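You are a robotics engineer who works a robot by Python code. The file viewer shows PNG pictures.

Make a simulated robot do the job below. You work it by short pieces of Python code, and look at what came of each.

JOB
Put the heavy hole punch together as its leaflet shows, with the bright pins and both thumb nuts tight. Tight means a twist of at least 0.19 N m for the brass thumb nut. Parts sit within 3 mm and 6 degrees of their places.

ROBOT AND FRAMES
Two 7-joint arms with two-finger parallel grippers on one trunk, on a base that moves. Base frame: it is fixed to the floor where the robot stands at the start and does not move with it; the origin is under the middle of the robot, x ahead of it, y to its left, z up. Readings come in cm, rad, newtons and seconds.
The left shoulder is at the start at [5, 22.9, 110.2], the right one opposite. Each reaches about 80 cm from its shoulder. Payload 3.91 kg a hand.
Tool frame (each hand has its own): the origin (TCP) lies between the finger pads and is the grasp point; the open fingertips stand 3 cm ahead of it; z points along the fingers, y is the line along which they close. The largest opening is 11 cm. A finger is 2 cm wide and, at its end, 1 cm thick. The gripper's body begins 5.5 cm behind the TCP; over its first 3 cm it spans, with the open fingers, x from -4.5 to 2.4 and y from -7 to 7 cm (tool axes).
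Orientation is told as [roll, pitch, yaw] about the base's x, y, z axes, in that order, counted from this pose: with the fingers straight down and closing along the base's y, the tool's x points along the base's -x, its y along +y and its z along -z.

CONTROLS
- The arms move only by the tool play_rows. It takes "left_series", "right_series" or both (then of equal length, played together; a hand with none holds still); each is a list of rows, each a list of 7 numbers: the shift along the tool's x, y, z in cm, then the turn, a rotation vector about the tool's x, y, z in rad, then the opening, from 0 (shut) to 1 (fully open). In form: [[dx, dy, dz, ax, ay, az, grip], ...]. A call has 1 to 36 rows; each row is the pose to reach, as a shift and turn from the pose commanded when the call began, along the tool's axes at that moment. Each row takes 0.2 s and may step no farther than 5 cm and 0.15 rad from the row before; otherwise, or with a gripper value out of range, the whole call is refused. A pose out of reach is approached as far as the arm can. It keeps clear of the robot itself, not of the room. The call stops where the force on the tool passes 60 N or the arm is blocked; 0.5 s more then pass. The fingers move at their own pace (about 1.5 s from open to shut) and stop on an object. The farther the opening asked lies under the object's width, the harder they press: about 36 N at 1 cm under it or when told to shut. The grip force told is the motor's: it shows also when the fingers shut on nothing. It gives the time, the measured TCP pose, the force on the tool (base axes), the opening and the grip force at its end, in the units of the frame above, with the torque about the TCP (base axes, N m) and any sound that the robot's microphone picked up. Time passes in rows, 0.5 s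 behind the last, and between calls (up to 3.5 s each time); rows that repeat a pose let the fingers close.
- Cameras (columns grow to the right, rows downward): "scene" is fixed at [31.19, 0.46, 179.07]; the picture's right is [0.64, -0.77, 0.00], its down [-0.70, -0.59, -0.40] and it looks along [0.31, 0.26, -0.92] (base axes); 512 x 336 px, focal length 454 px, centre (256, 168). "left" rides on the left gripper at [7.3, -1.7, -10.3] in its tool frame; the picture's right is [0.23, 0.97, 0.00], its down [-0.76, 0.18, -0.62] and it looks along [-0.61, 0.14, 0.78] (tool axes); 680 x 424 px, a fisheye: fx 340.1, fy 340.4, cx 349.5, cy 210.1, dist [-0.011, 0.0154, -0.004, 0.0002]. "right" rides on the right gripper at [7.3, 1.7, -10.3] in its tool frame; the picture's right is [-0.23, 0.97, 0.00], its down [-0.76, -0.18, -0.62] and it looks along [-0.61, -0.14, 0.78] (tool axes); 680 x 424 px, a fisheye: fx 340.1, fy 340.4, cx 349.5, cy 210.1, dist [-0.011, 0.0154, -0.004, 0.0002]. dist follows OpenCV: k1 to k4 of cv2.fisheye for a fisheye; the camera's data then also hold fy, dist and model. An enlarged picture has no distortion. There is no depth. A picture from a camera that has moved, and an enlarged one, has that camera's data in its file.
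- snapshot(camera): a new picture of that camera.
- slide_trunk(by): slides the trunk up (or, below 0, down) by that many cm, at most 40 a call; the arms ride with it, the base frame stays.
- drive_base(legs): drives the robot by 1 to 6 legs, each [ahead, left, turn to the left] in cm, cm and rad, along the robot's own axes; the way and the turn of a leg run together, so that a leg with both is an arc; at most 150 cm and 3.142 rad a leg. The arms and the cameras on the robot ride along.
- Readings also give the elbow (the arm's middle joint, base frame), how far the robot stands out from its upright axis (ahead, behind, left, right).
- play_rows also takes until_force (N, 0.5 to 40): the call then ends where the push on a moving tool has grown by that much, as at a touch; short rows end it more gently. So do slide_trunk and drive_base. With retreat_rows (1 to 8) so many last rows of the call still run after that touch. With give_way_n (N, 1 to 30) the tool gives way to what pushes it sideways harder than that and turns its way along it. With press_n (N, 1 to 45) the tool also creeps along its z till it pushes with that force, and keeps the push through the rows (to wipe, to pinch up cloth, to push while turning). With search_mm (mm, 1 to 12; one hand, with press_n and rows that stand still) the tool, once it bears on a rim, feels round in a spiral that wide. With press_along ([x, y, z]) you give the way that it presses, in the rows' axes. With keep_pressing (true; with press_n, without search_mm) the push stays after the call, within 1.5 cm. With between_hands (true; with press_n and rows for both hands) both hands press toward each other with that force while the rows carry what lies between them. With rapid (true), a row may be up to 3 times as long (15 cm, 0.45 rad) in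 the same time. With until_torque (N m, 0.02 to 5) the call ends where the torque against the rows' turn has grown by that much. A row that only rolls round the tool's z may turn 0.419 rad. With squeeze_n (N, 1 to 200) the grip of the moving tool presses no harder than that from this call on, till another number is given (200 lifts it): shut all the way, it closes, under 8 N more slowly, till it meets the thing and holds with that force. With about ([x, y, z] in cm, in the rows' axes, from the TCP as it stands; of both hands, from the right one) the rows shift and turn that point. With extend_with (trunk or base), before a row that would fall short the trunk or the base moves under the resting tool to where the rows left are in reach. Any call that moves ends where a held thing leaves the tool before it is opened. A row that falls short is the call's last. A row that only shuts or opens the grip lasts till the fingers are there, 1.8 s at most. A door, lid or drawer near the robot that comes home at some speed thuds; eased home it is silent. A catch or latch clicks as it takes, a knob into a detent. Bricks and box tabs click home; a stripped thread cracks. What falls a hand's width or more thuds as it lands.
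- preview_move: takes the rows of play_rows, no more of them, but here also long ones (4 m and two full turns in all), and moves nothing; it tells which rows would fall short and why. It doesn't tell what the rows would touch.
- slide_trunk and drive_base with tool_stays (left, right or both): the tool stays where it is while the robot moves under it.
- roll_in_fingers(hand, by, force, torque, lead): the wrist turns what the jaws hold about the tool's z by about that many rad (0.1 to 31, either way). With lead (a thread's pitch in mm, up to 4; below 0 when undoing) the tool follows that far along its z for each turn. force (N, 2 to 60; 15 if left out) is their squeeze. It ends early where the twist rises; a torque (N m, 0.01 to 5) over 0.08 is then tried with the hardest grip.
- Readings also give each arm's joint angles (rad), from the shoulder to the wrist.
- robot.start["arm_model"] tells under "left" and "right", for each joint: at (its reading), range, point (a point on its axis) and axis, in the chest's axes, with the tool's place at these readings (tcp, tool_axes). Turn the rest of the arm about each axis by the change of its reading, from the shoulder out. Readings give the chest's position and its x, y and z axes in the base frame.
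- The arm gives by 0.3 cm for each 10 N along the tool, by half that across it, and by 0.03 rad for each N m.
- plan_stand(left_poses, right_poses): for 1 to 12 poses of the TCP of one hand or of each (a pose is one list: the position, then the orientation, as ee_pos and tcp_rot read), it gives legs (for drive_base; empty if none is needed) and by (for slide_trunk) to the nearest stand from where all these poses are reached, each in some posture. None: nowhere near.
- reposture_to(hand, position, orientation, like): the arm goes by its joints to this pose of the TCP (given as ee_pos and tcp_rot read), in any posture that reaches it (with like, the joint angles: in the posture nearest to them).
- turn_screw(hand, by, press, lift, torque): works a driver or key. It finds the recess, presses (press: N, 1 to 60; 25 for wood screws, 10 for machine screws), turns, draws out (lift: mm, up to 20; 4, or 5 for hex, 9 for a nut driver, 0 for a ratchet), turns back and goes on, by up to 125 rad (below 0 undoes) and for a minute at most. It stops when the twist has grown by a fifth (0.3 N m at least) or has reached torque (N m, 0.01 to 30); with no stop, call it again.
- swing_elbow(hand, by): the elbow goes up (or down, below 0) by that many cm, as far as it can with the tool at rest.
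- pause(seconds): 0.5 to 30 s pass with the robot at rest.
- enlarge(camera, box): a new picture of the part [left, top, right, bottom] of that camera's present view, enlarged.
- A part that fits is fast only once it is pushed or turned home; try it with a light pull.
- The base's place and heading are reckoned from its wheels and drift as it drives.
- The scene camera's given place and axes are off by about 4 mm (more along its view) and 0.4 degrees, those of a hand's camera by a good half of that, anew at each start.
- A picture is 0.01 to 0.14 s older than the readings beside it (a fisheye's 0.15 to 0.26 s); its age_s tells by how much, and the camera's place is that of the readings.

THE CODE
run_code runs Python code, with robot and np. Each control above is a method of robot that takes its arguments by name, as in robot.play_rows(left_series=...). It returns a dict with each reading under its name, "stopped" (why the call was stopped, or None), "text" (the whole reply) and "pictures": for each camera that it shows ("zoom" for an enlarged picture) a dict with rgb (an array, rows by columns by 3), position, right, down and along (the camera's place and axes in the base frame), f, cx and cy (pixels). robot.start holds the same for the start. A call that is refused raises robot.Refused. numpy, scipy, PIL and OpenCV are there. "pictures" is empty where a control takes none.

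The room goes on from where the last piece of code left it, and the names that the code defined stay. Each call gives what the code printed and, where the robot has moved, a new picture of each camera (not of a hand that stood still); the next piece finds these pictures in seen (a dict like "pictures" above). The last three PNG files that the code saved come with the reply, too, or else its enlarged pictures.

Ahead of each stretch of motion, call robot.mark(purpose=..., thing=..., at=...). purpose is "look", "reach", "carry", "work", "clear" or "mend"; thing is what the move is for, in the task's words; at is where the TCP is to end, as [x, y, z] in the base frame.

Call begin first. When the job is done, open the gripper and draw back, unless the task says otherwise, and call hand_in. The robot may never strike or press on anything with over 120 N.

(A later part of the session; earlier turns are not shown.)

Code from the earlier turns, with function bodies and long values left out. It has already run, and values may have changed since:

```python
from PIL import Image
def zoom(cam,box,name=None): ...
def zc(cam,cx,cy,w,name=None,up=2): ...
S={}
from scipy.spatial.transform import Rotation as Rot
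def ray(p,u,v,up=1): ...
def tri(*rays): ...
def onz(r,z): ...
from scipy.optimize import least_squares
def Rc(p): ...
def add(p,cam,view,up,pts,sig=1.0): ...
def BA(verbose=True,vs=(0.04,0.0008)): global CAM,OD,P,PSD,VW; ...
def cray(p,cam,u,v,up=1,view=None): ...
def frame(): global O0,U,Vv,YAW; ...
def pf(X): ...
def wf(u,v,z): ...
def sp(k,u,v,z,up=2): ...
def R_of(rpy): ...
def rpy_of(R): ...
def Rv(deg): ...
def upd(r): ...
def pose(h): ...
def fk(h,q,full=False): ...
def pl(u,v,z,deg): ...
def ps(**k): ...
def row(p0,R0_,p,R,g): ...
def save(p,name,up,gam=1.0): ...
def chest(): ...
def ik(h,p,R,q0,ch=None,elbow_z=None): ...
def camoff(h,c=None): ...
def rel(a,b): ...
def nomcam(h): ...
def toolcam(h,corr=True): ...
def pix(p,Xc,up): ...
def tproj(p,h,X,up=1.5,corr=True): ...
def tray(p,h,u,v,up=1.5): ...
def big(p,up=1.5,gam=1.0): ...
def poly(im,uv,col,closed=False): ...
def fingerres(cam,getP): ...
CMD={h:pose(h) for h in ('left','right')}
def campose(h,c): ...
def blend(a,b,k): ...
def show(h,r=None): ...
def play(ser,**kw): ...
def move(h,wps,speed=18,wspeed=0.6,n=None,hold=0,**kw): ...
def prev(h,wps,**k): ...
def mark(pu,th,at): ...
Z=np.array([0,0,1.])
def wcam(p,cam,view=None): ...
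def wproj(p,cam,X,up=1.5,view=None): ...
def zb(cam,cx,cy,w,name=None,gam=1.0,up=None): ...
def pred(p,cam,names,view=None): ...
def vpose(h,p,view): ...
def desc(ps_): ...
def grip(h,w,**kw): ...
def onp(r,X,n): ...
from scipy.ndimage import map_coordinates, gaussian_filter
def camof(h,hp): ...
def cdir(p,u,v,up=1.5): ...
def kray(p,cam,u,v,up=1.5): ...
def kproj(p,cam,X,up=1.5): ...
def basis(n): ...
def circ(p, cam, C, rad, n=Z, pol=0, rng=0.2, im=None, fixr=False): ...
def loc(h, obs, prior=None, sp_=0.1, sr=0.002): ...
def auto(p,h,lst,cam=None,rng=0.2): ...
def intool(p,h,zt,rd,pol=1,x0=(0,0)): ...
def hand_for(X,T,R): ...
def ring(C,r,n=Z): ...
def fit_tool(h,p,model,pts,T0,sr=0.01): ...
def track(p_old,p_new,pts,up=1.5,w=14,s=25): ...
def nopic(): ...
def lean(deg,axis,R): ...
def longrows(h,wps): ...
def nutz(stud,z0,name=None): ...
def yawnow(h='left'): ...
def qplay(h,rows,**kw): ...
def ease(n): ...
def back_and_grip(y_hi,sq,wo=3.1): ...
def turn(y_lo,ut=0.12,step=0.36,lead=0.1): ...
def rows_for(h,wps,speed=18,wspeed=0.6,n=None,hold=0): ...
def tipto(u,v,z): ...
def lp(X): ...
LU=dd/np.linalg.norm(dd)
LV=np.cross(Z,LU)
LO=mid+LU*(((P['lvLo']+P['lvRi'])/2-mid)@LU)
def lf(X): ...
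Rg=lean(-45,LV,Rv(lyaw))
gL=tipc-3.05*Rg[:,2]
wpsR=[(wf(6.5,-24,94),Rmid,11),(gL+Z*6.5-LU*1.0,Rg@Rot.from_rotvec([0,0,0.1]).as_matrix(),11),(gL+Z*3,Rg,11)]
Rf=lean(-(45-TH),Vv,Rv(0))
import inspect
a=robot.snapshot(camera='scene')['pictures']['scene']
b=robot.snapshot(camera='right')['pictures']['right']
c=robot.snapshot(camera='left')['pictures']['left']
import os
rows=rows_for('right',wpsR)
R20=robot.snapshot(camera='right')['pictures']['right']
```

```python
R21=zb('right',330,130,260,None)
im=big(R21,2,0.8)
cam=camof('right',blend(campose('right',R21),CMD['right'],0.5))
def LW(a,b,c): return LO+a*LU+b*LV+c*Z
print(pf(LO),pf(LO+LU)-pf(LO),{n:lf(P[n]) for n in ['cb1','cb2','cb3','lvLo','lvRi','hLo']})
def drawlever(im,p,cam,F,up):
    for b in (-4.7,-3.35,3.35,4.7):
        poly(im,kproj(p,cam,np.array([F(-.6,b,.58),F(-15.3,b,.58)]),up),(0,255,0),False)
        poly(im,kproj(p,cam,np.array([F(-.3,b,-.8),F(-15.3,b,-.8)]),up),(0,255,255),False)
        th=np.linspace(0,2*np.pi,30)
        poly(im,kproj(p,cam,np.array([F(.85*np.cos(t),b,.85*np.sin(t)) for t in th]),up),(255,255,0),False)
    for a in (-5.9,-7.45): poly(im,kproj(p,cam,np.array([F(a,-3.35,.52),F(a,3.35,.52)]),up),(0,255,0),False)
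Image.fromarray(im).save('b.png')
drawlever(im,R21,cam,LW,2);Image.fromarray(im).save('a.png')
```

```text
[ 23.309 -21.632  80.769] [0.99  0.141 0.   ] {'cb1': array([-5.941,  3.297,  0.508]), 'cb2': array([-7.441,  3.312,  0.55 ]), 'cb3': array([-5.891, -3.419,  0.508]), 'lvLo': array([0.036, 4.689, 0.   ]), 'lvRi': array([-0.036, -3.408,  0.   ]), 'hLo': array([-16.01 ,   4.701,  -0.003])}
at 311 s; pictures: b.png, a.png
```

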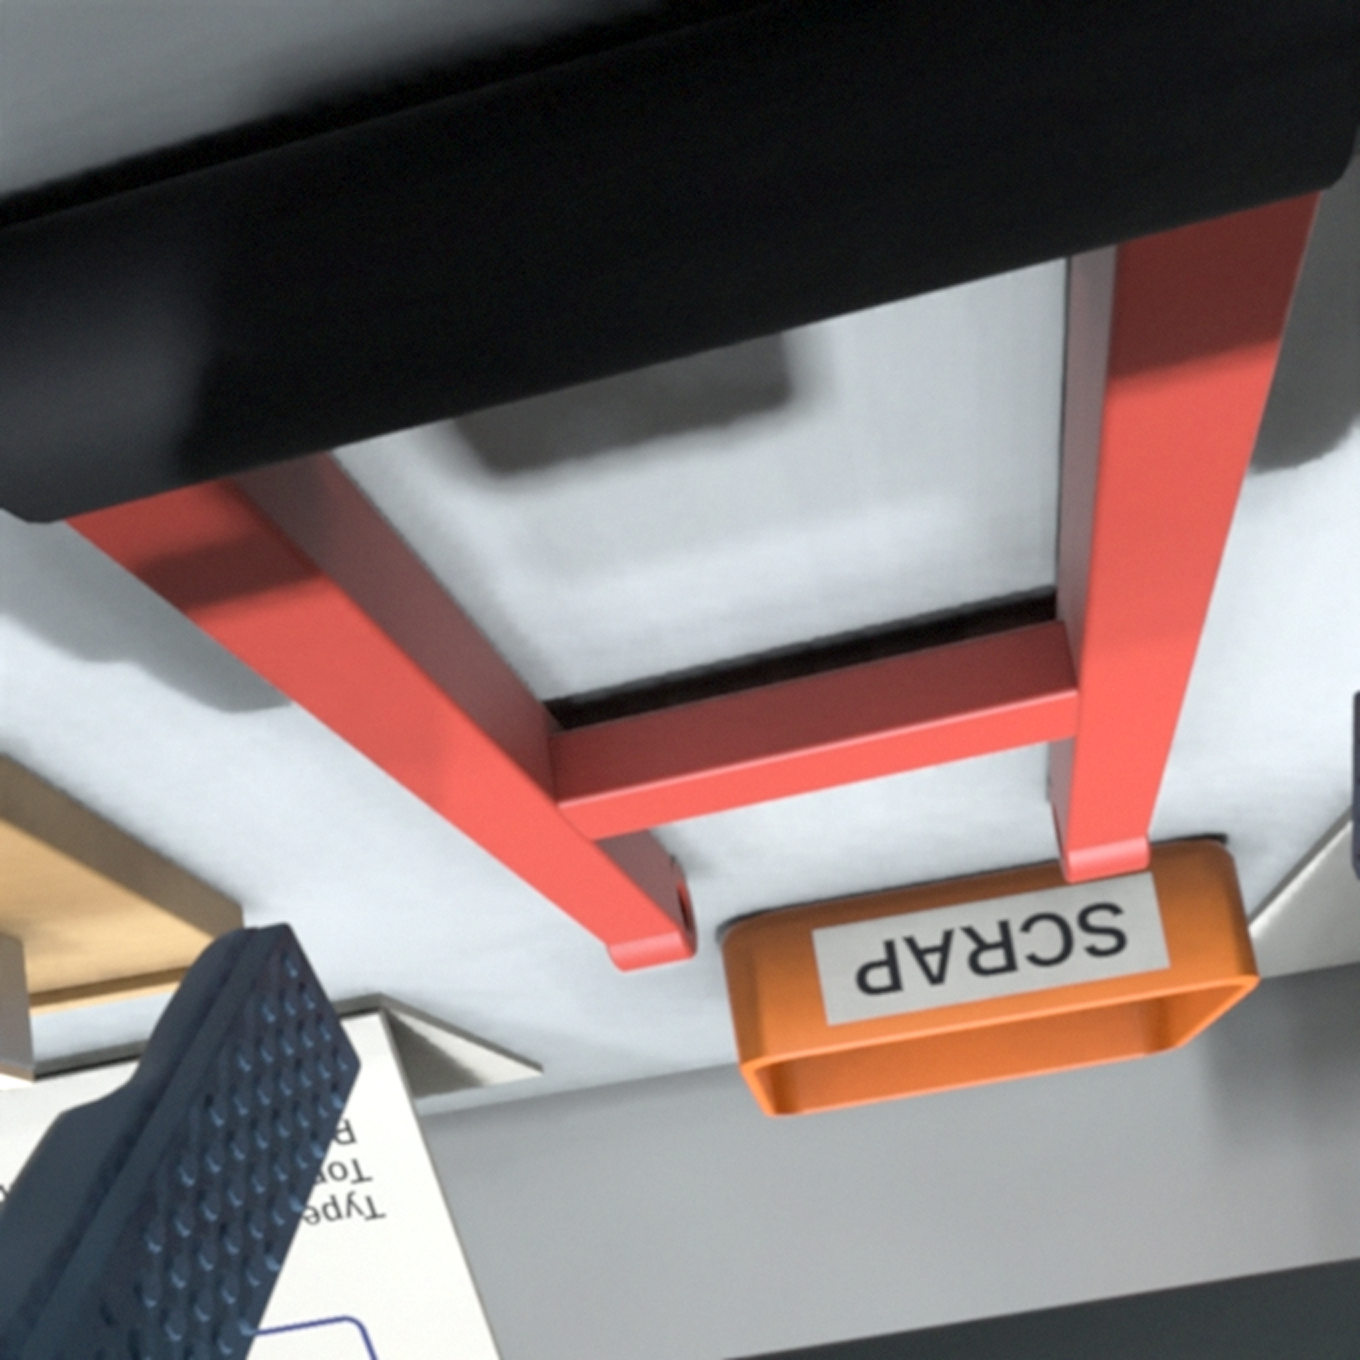

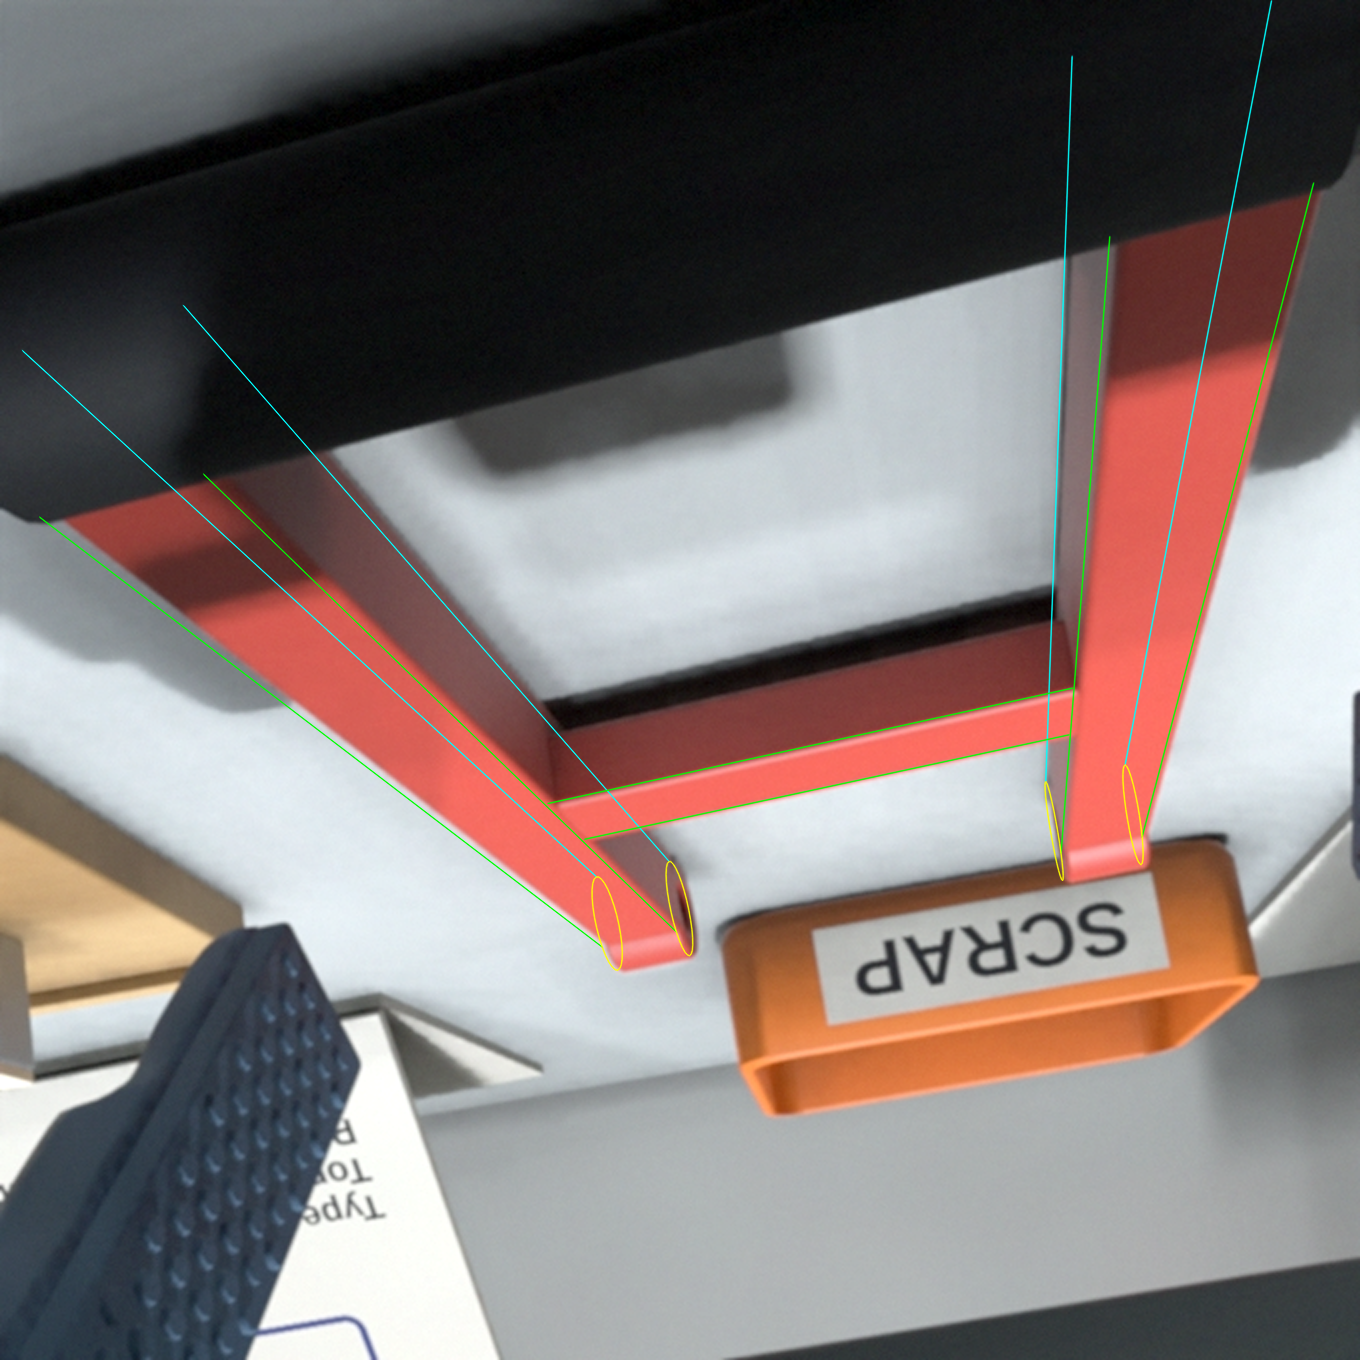

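```python
def edgepts(p,cam,A,B,n=14,rng=8,sig=1.0):
    # sub-pixel edge points near the projected segment A-B (native px)
    g=gaussian_filter(np.log(p['rgb'].astype(float)+12),(sig,sig,0));H,W=g.shape[:2]
    a,b=kproj(p,cam,np.array([A,B]),1);t=(b-a)/np.linalg.norm(b-a);nn=np.array([-t[1],t[0]]);out=[]
    s=np.arange(-rng,rng+.01,0.25)
    for k in np.linspace(0,1,n):
        c=a+(b-a)*k
        if not(5<c[0]<W-5 and 5<c[1]<H-5): continue
        uv=c+s[:,None,None]*nn+np.arange(-2,3)[None,:,None]*t
        v=np.stack([map_coordinates(g[...,j],[uv[...,1],uv[...,0]],order=1,mode='nearest').mean(1) for j in range(3)],-1)
        d=gaussian_filter(np.linalg.norm(np.gradient(v,axis=0),axis=1),2);i=d.argmax()
        if 1<i<len(s)-2: out.append(c+s[i]*nn)
    return out
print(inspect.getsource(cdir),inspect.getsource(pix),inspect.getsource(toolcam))
obs=[('oL',(1319,193)),('oL',(1147,836)),('iL',(1117,248)),('iL',(1068,850)),('iR',(222,480)),('iR',(682,934)),('oR',(66,518)),('oR',(608,945)),('bL',(1068,260)),('bL',(1055,600)),('bR',(328,452)),('bR',(545,703)),('cn',(1077,690)),('cn',(558,806)),('cf',(1075,736)),('cf',(596,838))]
def LL(d):
    wo,wi,zt,zb_,cn,cf=d
    return {'oL':([-1,wo,zt],[-14,wo,zt]),'iL':([-1,wi,zt],[-14,wi,zt]),'oR':([-1,-wo,zt],[-14,-wo,zt]),'iR':([-1,-wi,zt],[-14,-wi,zt]),'bL':([-8,wi,zb_],[-12,wi,zb_]),'bR':([-8,-wi,zb_],[-12,-wi,zb_]),'cn':([cn,-3,zt],[cn,3,zt]),'cf':([cf,-3,zt],[cf,3,zt])}
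d0=np.array([4.7,3.35,.55,-.8,-7.45,-5.9]);RL0=np.c_[LU,LV,Z];pr=blend(campose('right',R21),CMD['right'],0.5)
def f(x):
    hp=(pr[0]+x[:3],Rot.from_rotvec(x[3:6]).as_matrix()@pr[1]);o,R=camof('right',hp);M=LL(d0+x[6:]);r=list(x[:3]/.3)+list(x[3:6]/.005)+list(x[6:]/.05)
    for n,uv in obs:
        A,B=[LO+RL0@np.array(q) for q in M[n]];nn=np.cross(A-o,B-o);r.append(nn@(R@cdir(R21,*uv,2))/np.linalg.norm(nn)/0.001)
    return r
s=least_squares(f,np.zeros(12),x_scale=[.1]*3+[.002]*3+[.05]*6)
hp=(pr[0]+s.x[:3],Rot.from_rotvec(s.x[3:6]).as_matrix()@pr[1]);print(desc(hp),d0+s.x[6:],s.fun[12:].round(1));print(lf(hp[0]),lf(CMD['right'][0]))
```

```text
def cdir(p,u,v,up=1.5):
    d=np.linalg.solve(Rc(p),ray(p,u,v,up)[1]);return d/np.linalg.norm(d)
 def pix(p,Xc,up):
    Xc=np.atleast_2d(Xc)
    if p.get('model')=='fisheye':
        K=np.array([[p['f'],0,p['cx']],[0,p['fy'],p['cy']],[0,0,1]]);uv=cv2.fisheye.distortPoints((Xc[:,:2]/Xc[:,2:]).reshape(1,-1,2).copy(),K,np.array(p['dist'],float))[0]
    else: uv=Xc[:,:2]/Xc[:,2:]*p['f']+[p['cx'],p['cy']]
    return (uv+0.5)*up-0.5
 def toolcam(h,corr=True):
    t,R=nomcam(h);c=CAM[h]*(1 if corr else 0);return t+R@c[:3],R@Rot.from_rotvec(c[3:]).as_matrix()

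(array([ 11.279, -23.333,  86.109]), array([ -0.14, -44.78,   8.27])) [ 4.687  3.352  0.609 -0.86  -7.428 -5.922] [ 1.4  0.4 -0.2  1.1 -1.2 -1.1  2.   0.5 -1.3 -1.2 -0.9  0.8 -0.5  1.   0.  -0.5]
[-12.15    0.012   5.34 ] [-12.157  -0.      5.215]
at 311 s; pictures: none, as the robot has not moved
```

```python
LD=d0+s.x[6:]
CMD['right']=(hp[0],blend(CMD['right'],hp,.5)[1])
r=move('right',[(gL,Rg,11)],speed=4,until_force=6)
if not r['stopped']:
    r=grip('right',7.5,squeeze_n=200)
R22=zb('right',330,170,260,'a.png',0.7,2)
```

```text
right meas [ 11.377 -23.411  83.07 ] rot [  0.23 -45.21   8.29] cmd [ 11.274 -23.345  82.984] w 10.85 gf 0.1 F [-0.6, -0.8, -0.6] T [-0.03, 0.01, -0.01] q [1.696, 0.665, -2.136, 1.772, -2.498, 0.721, -1.681]
stopped: None {"right joints allow a turn about the tool's z of": [5.934, -1.745]} chest z [14.67, 8.19, 108.59]
right meas [ 11.379 -23.401  83.07 ] rot [  0.11 -45.26   8.29] cmd [ 11.274 -23.345  82.984] w 9.38 gf 36.1 F [0.4, 0.1, 0.5] T [-0.02, -0.09, 0.0] q [1.696, 0.665, -2.136, 1.772, -2.498, 0.721, -1.681]
stopped: None {'left_mean force': [0.02, -0.07, -0.09], 'right_mean force': [-0.22, -0.2, 0.08], "right joints allow a turn about the tool's z of": [5.934, -1.745]} chest z [14.66, 8.19, 108.6]
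at 313 s; pictures: scene, right, a.png
```

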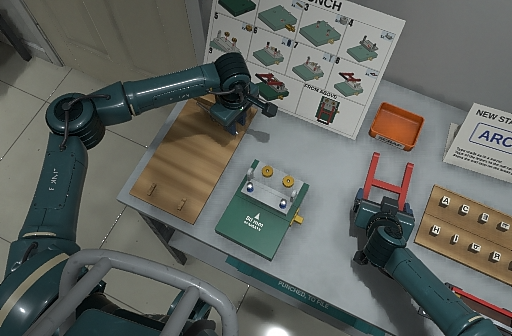

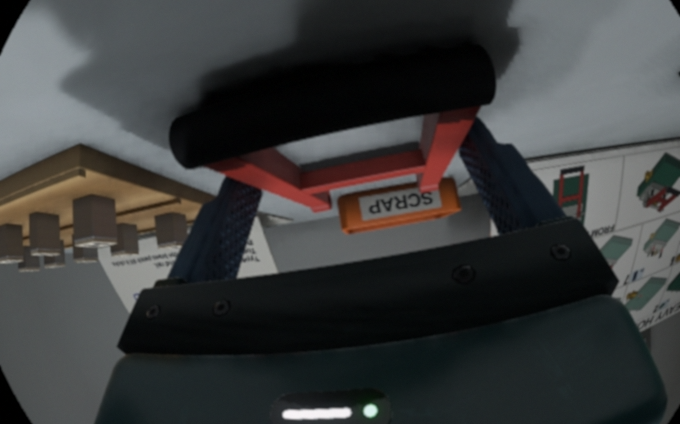

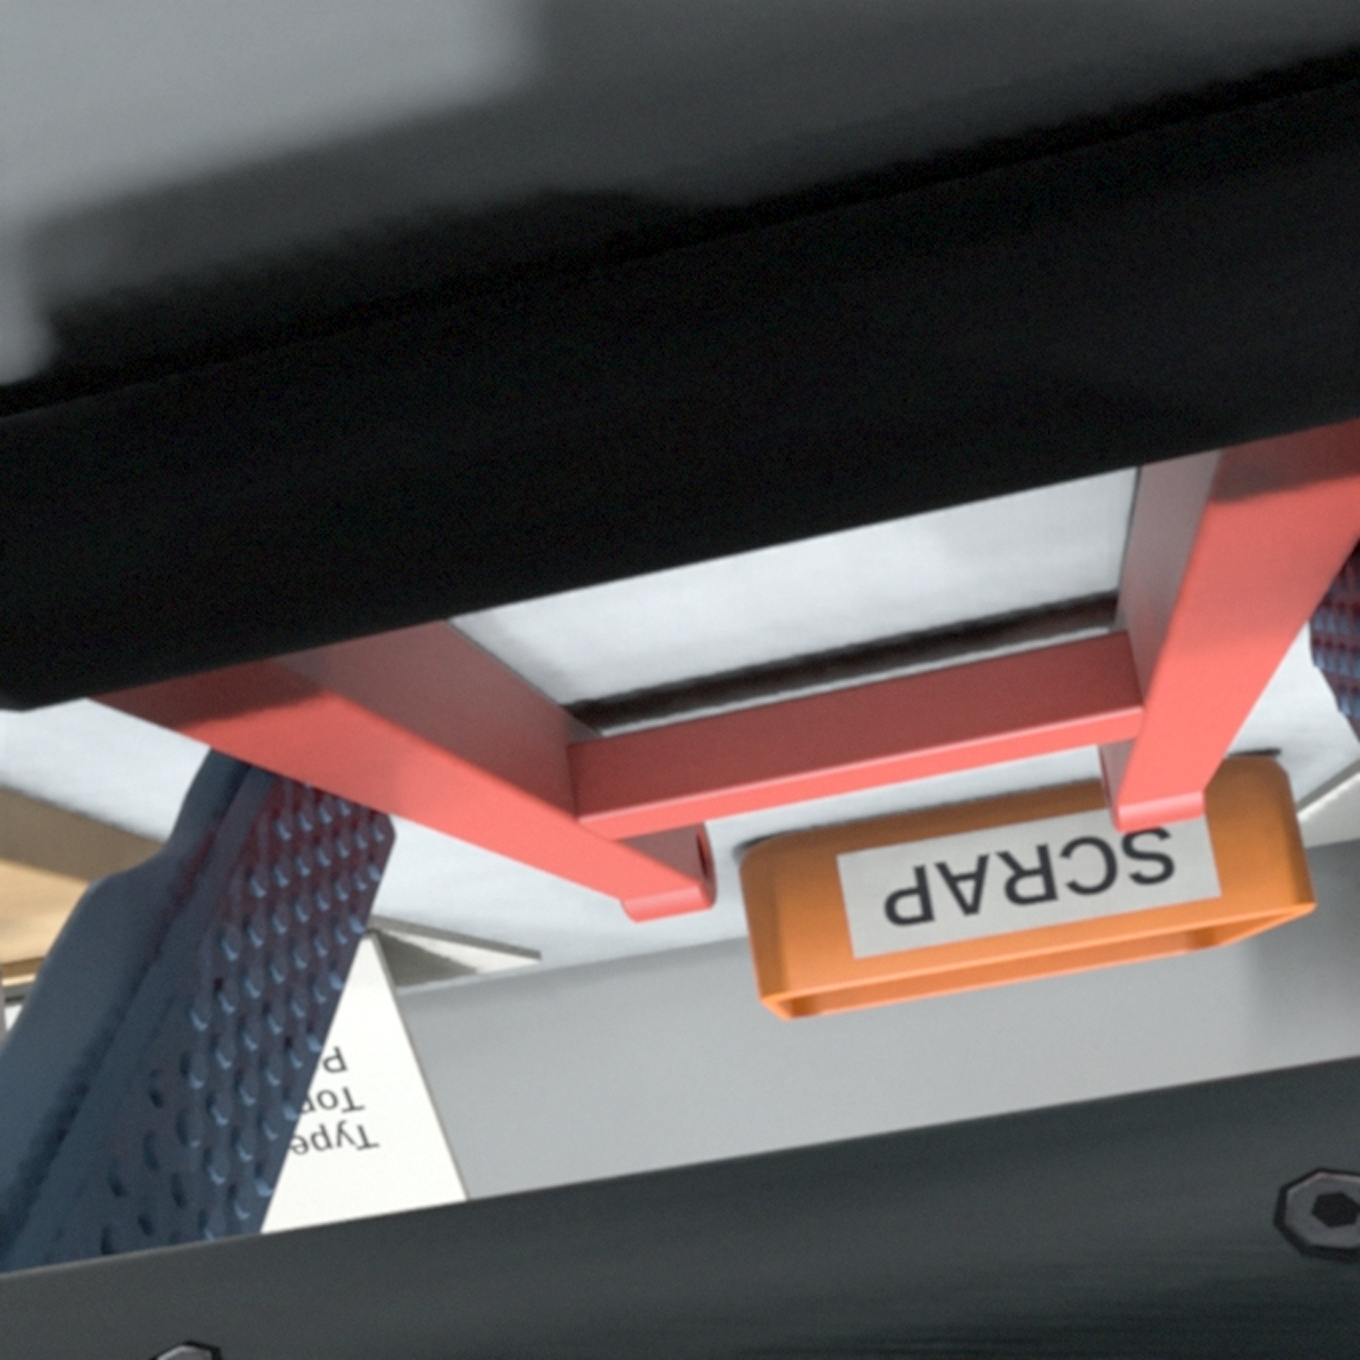

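```python
R23=zb('right',320,196,70,'a.png',0.7,1.5);R24=zb('right',428,178,70,'b.png',0.7,1.5)
S['lv']=zb('scene',388,180,85,'c.png',0.9)
hp=CMD['right'];TL=(hp[1].T@(LO-hp[0]),hp[1].T@RL0);print(TL)
```

```text
(array([-7.03 ,  0.   , 10.162]), array([[-0.707,  0.   , -0.707],
       [-0.   ,  1.   ,  0.   ],
       [ 0.707, -0.   , -0.707]]))
at 313 s; pictures: a.png, b.png, c.png
```

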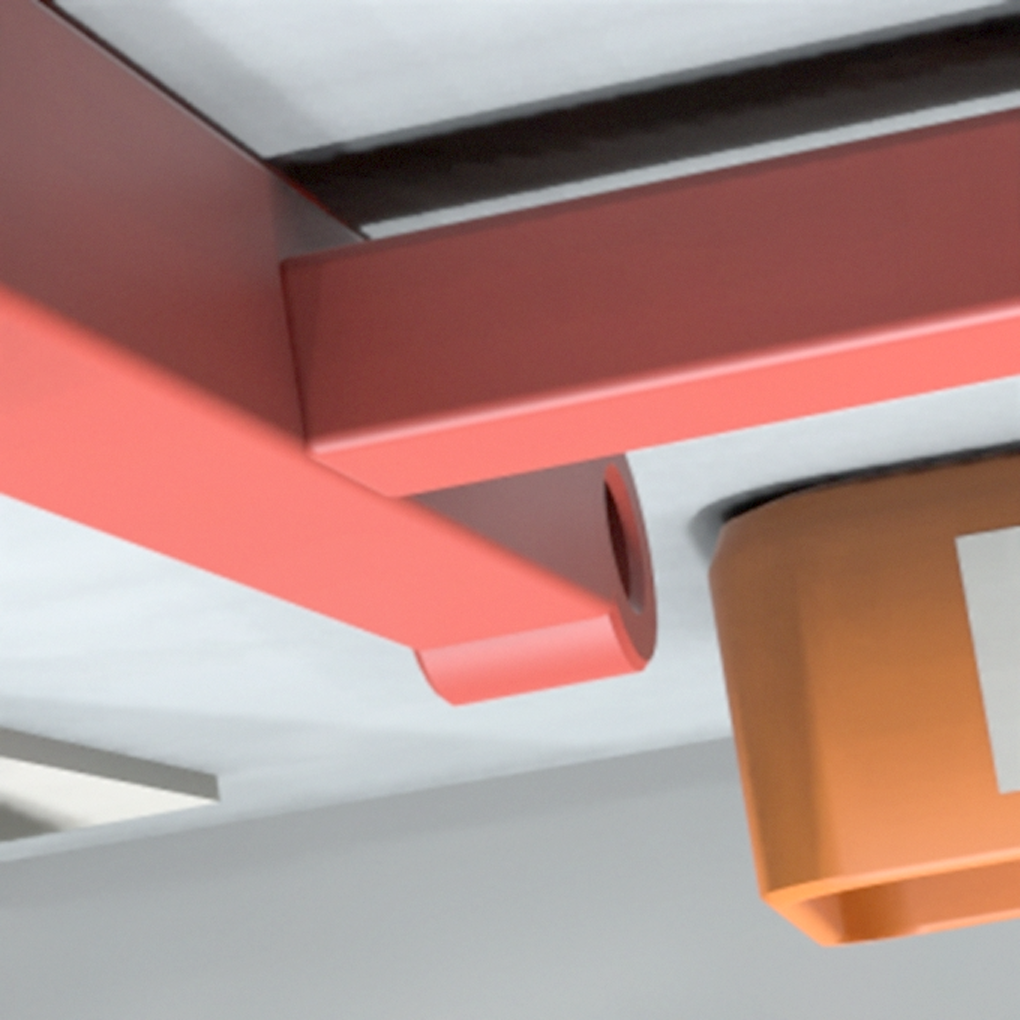

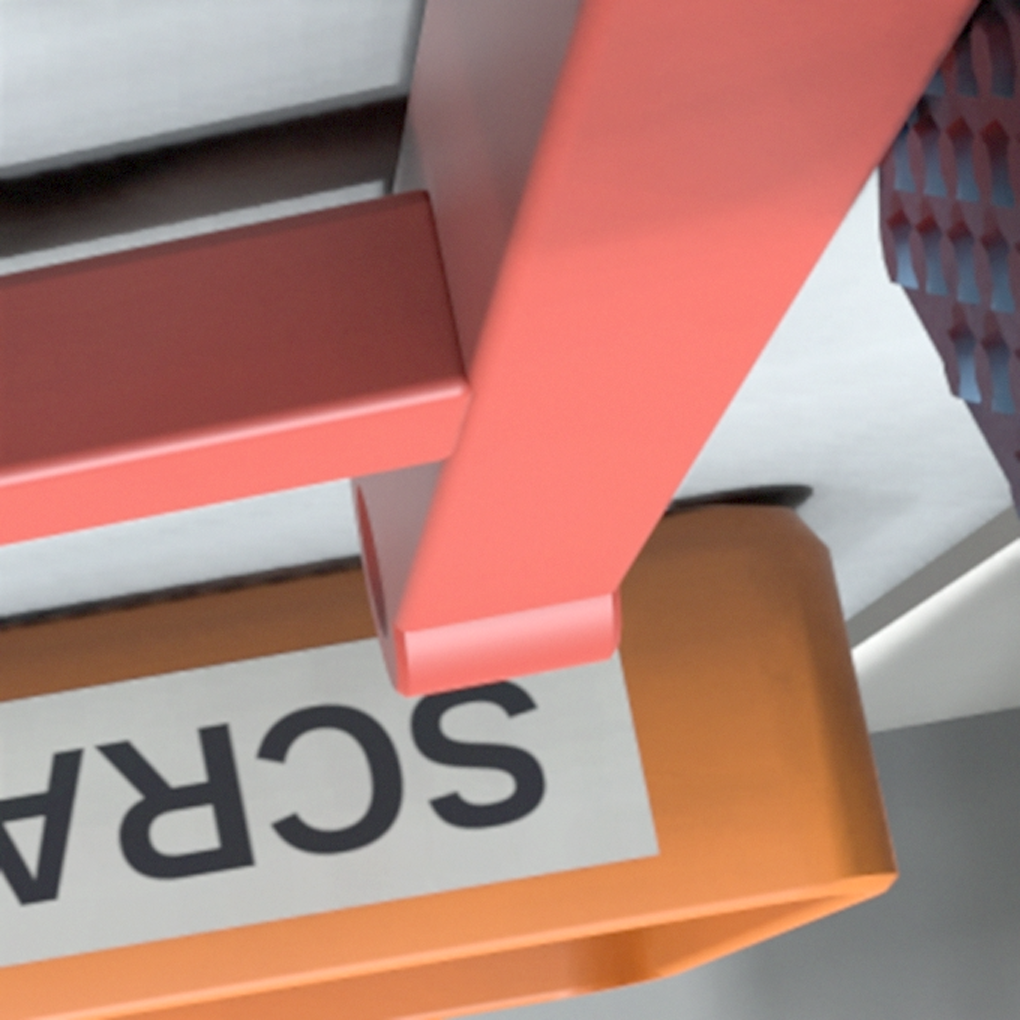

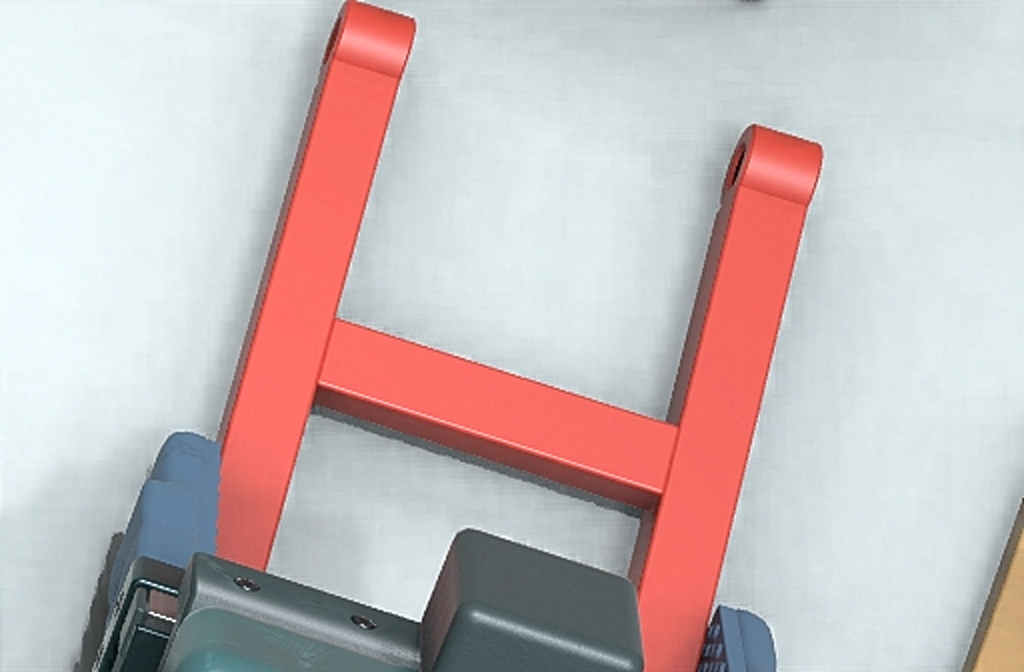

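```python
obsL=[(R23,'iR',(609,613)),(R23,'iR',(0,290)),(R23,'oR',(0,494)),(R23,'oR',(415,650)),(R23,'bR',(370,238)),(R23,'cn',(308,452)),(R23,'cf',(395,497)),(R23,'eye',(457,705)),(R23,'eye',(643,668)),(R23,'ax',(623.5,538)),
(R24,'iL',(583,0)),(R24,'iL',(400,630)),(R24,'oL',(978,0)),(R24,'oL',(618,590)),(R24,'cn',(468,385)),(R24,'cf',(452,459)),(R24,'bL',(393,190)),(R24,'eye',(408,696)),(R24,'eye',(612,657))]
def fitlever(obsL,T0,sp_=.05,sr=.003):
    t,Rt=toolcam('right')
    def T(x): return T0[0]+x[:3],Rot.from_rotvec(x[3:6]).as_matrix()@T0[1]
    def f(x):
        o,R=T(x);M=LL(LD);M['eye']=M['ax']=([0,-4,0],[0,4,0]);r=list(x[:3]/sp_)+list(x[3:6]/sr)+[x[6]/.05]
        for p,n,uv in obsL:
            A,B=[o+R@np.array(q) for q in M[n]];nn=np.cross(A-t,B-t);e=nn@(Rt@cdir(p,*uv))/np.linalg.norm(nn)
            if n=='eye':
                dd=Rt@cdir(p,*uv);m=np.cross(dd,B-A);e=(abs((A-t)@m)/np.linalg.norm(m)-0.85-x[6])/25
            r.append(e/0.001)
        return r
    s=least_squares(f,np.zeros(7),x_scale=[.1]*3+[.002]*3+[.05]);print(T(s.x)[0],np.degrees(s.x[3:6]),.85+s.x[6],s.fun[7:].round(1));return T(s.x)
TL1=fitlever(obsL,TL,.1,.005)
HC=wf(2.4,-0.02,88.72)
gF=hand_for(HC,TL1[0],Rf);print(pf(gF))
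gH=gF+2.4*Z
wps=[(gL+2.0*Z,Rg,None),(wf(7.5,-19,92.5),blend((gL,Rg),(gF,Rf),.25)[1],None),(wf(-4,-6.5,97.3),blend((gL,Rg),(gF,Rf),.8)[1],None),(gH,Rf,None)]
rows=rows_for('right',wps,speed=14);print(len(rows),robot.preview_move(right_series=rows)['text'][:200])
p0,R0_=CMD['right']
for q in rows:
    Rq=R0_@Rot.from_rotvec(q[3:6]).as_matrix();print(pf(p0+R0_@np.array(q[:3])+Rq@TL1[0]).round(1),end=' ')
```

```text
[-7.009 -0.026 10.161] [ 0.136 -0.042  0.012] 0.8836461486004304 [-0.1  0.8 -0.9  0.4  0.1  0.3  0.   0.4 -0.2  0.1 -1.2 -0.4  1.5 -0.3 -0.8  0.2  0.2  0.2 -0.1]
[-8.841  0.006 93.819]
16 every row is in reach
[ 23.3 -21.7  81.5] [ 23.3 -21.6  83.1] [ 22.7 -21.   85.3] [ 21.4 -19.7  87.4] [ 19.9 -18.3  89.1] [ 18.5 -16.9  90.1] [ 16.9 -15.3  90.9] [ 15.1 -13.6  91.7] [ 13.1 -11.8  92.2] [11.1 -9.9 92.6] [ 9.2 -8.  92.8] [ 7.4 -6.1 92.7] [ 5.7 -4.1 92.4] [ 4.  -2.1 91.9] [ 2.9 -0.7 91.4] [ 2.4 -0.  91.1]
at 313 s; pictures: scene
```

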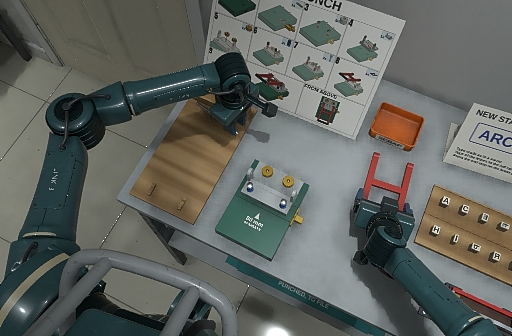

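```python
mark('carry','red lever',gF)
r=play({'right':rows})
R25=zb('right',370,150,200,'a.png',0.7,2);S['h1']=zb('scene',276,184,85,'b.png',0.9)
R26=zb('right',320,196,70,'c.png',0.7,1.5)
```

```text
right meas [-8.933  0.021 96.25 ] rot [  0.11 -31.17   0.33] cmd [-8.841  0.006 96.219] w 9.42 gf 36.4 F [-0.7, -0.5, -0.9] T [-0.02, 0.01, -0.02] q [2.075, 0.037, -1.794, 2.042, -1.73, 1.344, -1.194]
stopped: None {"right joints allow a turn about the tool's z of": [4.363, -1.745]} chest z [14.67, 8.19, 108.62]
at 317 s; pictures: scene, right, a.png, b.png, c.png
```

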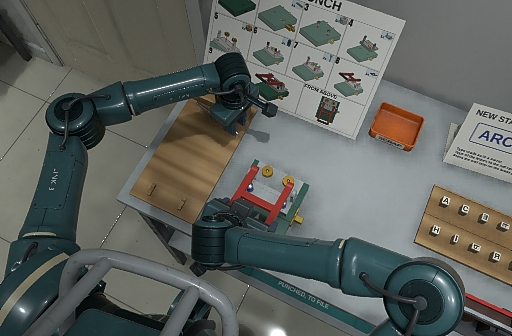

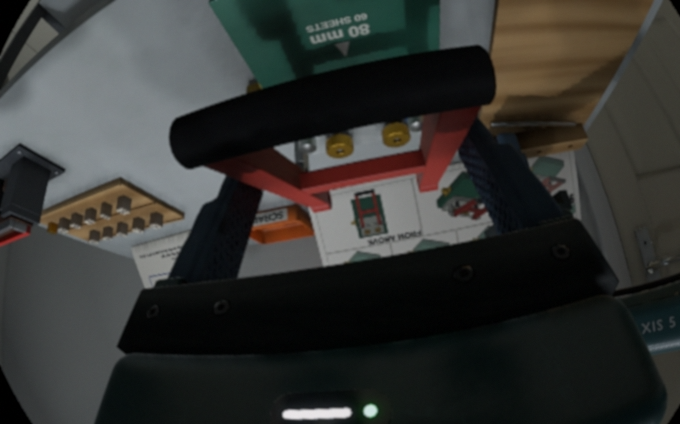

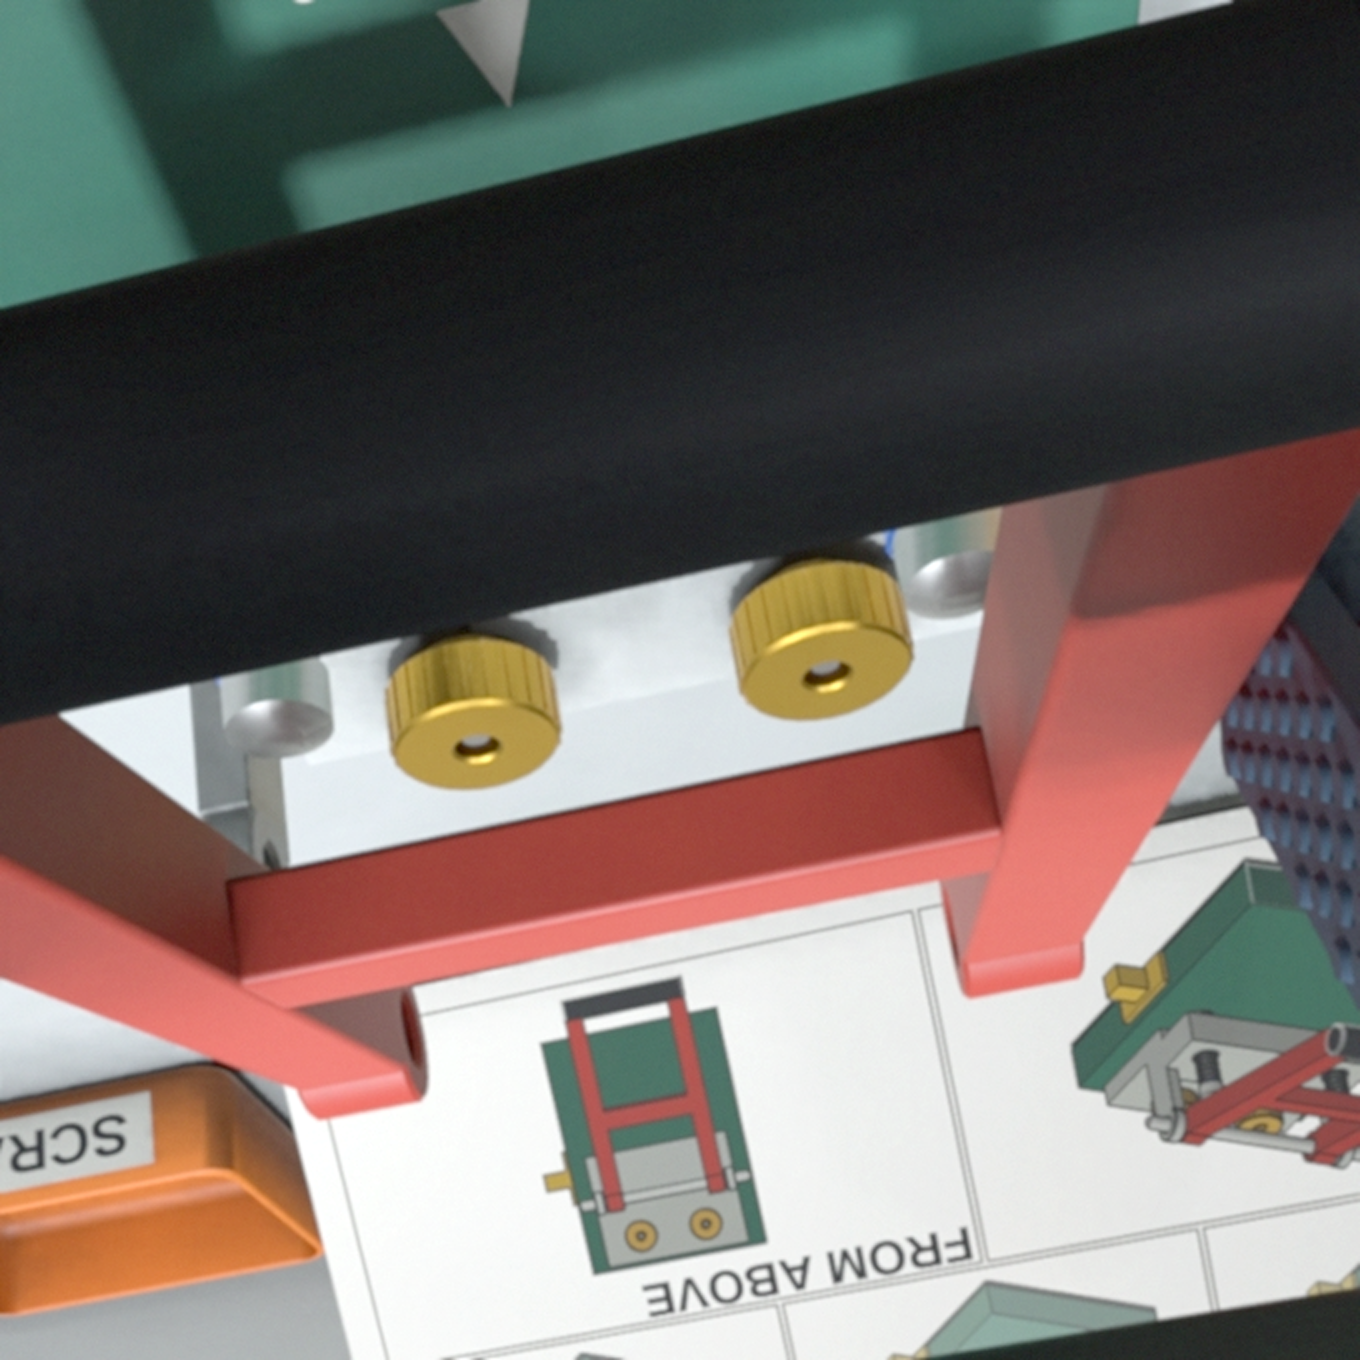

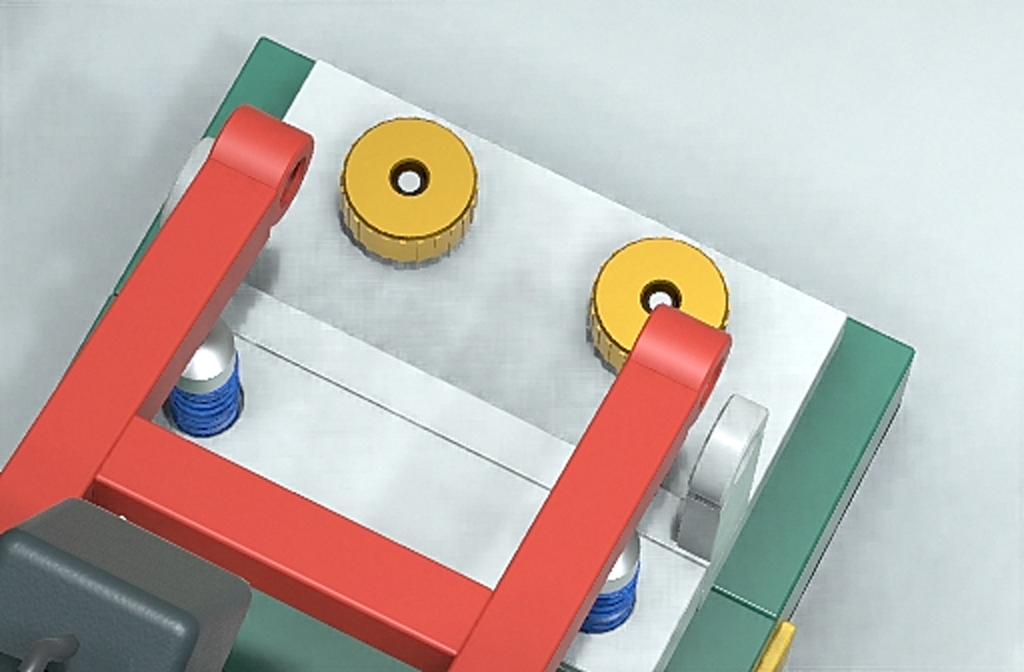

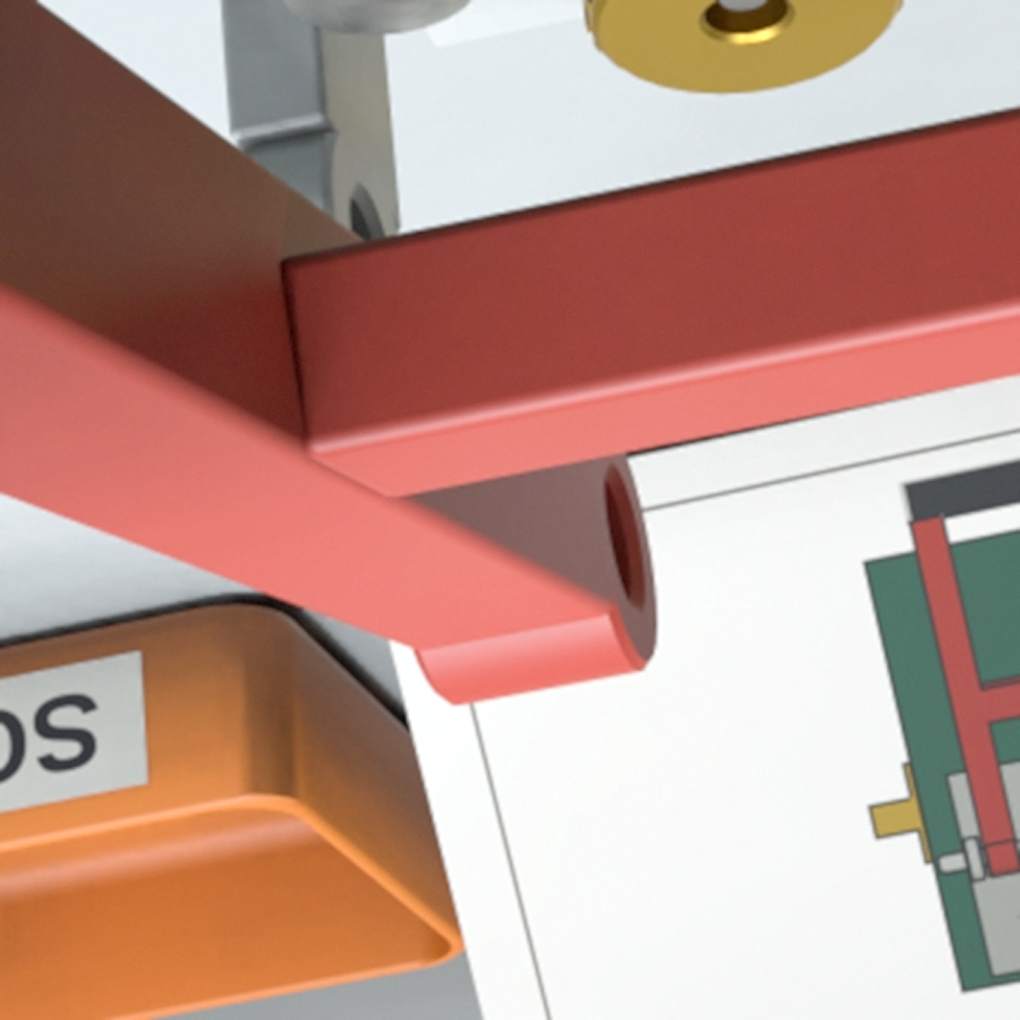

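```python
print({n:pf(P[n]).round(3) for n in ['kearL','kearLi','kearRi','kearR','stL','stR','kc1','kc2','tri','triL','triR','BL','BR','ks1','ks2']})
pred(R25,'right',['tri','triL','triR','stL','stR','kc2','kearRi'])
pred(S['h1'],'scene',['BL','BR','stL','stR','kc1','kc2','kearR','lnRR'])
def drawL(im,proj,o,R):
    F=lambda a,b,c:o+R@np.array([a,b,c]);wo,wi,zt,zb_,cn,cf=LD;th=np.linspace(0,2*np.pi,40)
    for b in (-wo,-wi,wi,wo):
        poly(im,proj(np.array([F(-.6,b,zt),F(-9,b,zt)])),(0,255,0),False)
        for rr in (.88,.5): poly(im,proj(np.array([F(rr*np.cos(t),b,rr*np.sin(t)) for t in th])),(255,255,0),False)
def drawE(im,proj,z=None):
    th=np.linspace(0,2*np.pi,40)
    for n in ['kearL','kearLi','kearRi','kearR']:
        C=P[n].copy()
        if z: C[2]=z
        for rr in (.92,.51): poly(im,proj(np.array([C+rr*(np.cos(t)*U+np.sin(t)*Z) for t in th])),(0,0,255),False)
hp=blend(campose('right',R25),CMD['right'],.5);o=hp[0]+hp[1]@TL1[0];Rl=hp[1]@TL1[1]
S['h2']=zb('scene',254,171,30);S['h3']=zb('scene',291,190,30)
for k,nm in (('h2','a.png'),('h3','b.png')):
    im=big(S[k],2,0.9);pj=lambda X:wproj(S[k],'scene',X,2);drawL(im,pj,o,Rl);drawE(im,pj);Image.fromarray(np.vstack([big(S[k],2,0.9),im])).save(nm)
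R27=zb('right',330,60,260,'c.png',0.7,1.5);pred(R27,'right',['tri','triL','triR','FL','FR','stL','stR','kc2','kearRi'])
```

```text
{'kearL': array([ 2.398,  5.564, 88.759]), 'kearLi': array([ 2.398,  4.924, 88.759]), 'kearRi': array([ 2.395, -4.969, 88.767]), 'kearR': array([ 2.395, -5.609, 88.767]), 'stL': array([ 5.633,  2.585, 85.309]), 'stR': array([ 5.611, -2.587, 85.313]), 'kc1': array([ 7.563,  5.539, 83.963]), 'kc2': array([ 7.569, -5.616, 83.973]), 'tri': array([-3.139, -0.01 , 82.862]), 'triL': array([-4.567,  0.525, 82.861]), 'triR': array([-4.582, -0.505, 82.86 ]), 'BL': array([ 7.901,  6.968, 82.857]), 'BR': array([ 7.965, -6.941, 82.855]), 'ks1': array([-0.002,  3.976, 85.364]), 'ks2': array([-0.013, -4.022, 85.371])}
{'tri': (374, 86), 'triL': (390, -4), 'triR': (318, 14), 'stL': (611, 502), 'stR': (351, 556), 'kc2': (227, 576), 'kearRi': (197, 664)}
{'BL': (259, 38), 'BR': (914, 348), 'stL': (410, 182), 'stR': (659, 303), 'kc1': (317, 60), 'kc2': (847, 313), 'kearR': (745, 457), 'lnRR': (776, 616)}
{'tri': (579, 322), 'triL': (590, 259), 'triR': (540, 272), 'FL': (960, -248), 'FR': (37, 37), 'stL': (745, 615), 'stR': (562, 652), 'kc2': (475, 666), 'kearRi': (455, 729)}
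at 317 s; pictures: a.png, b.png, c.png
```

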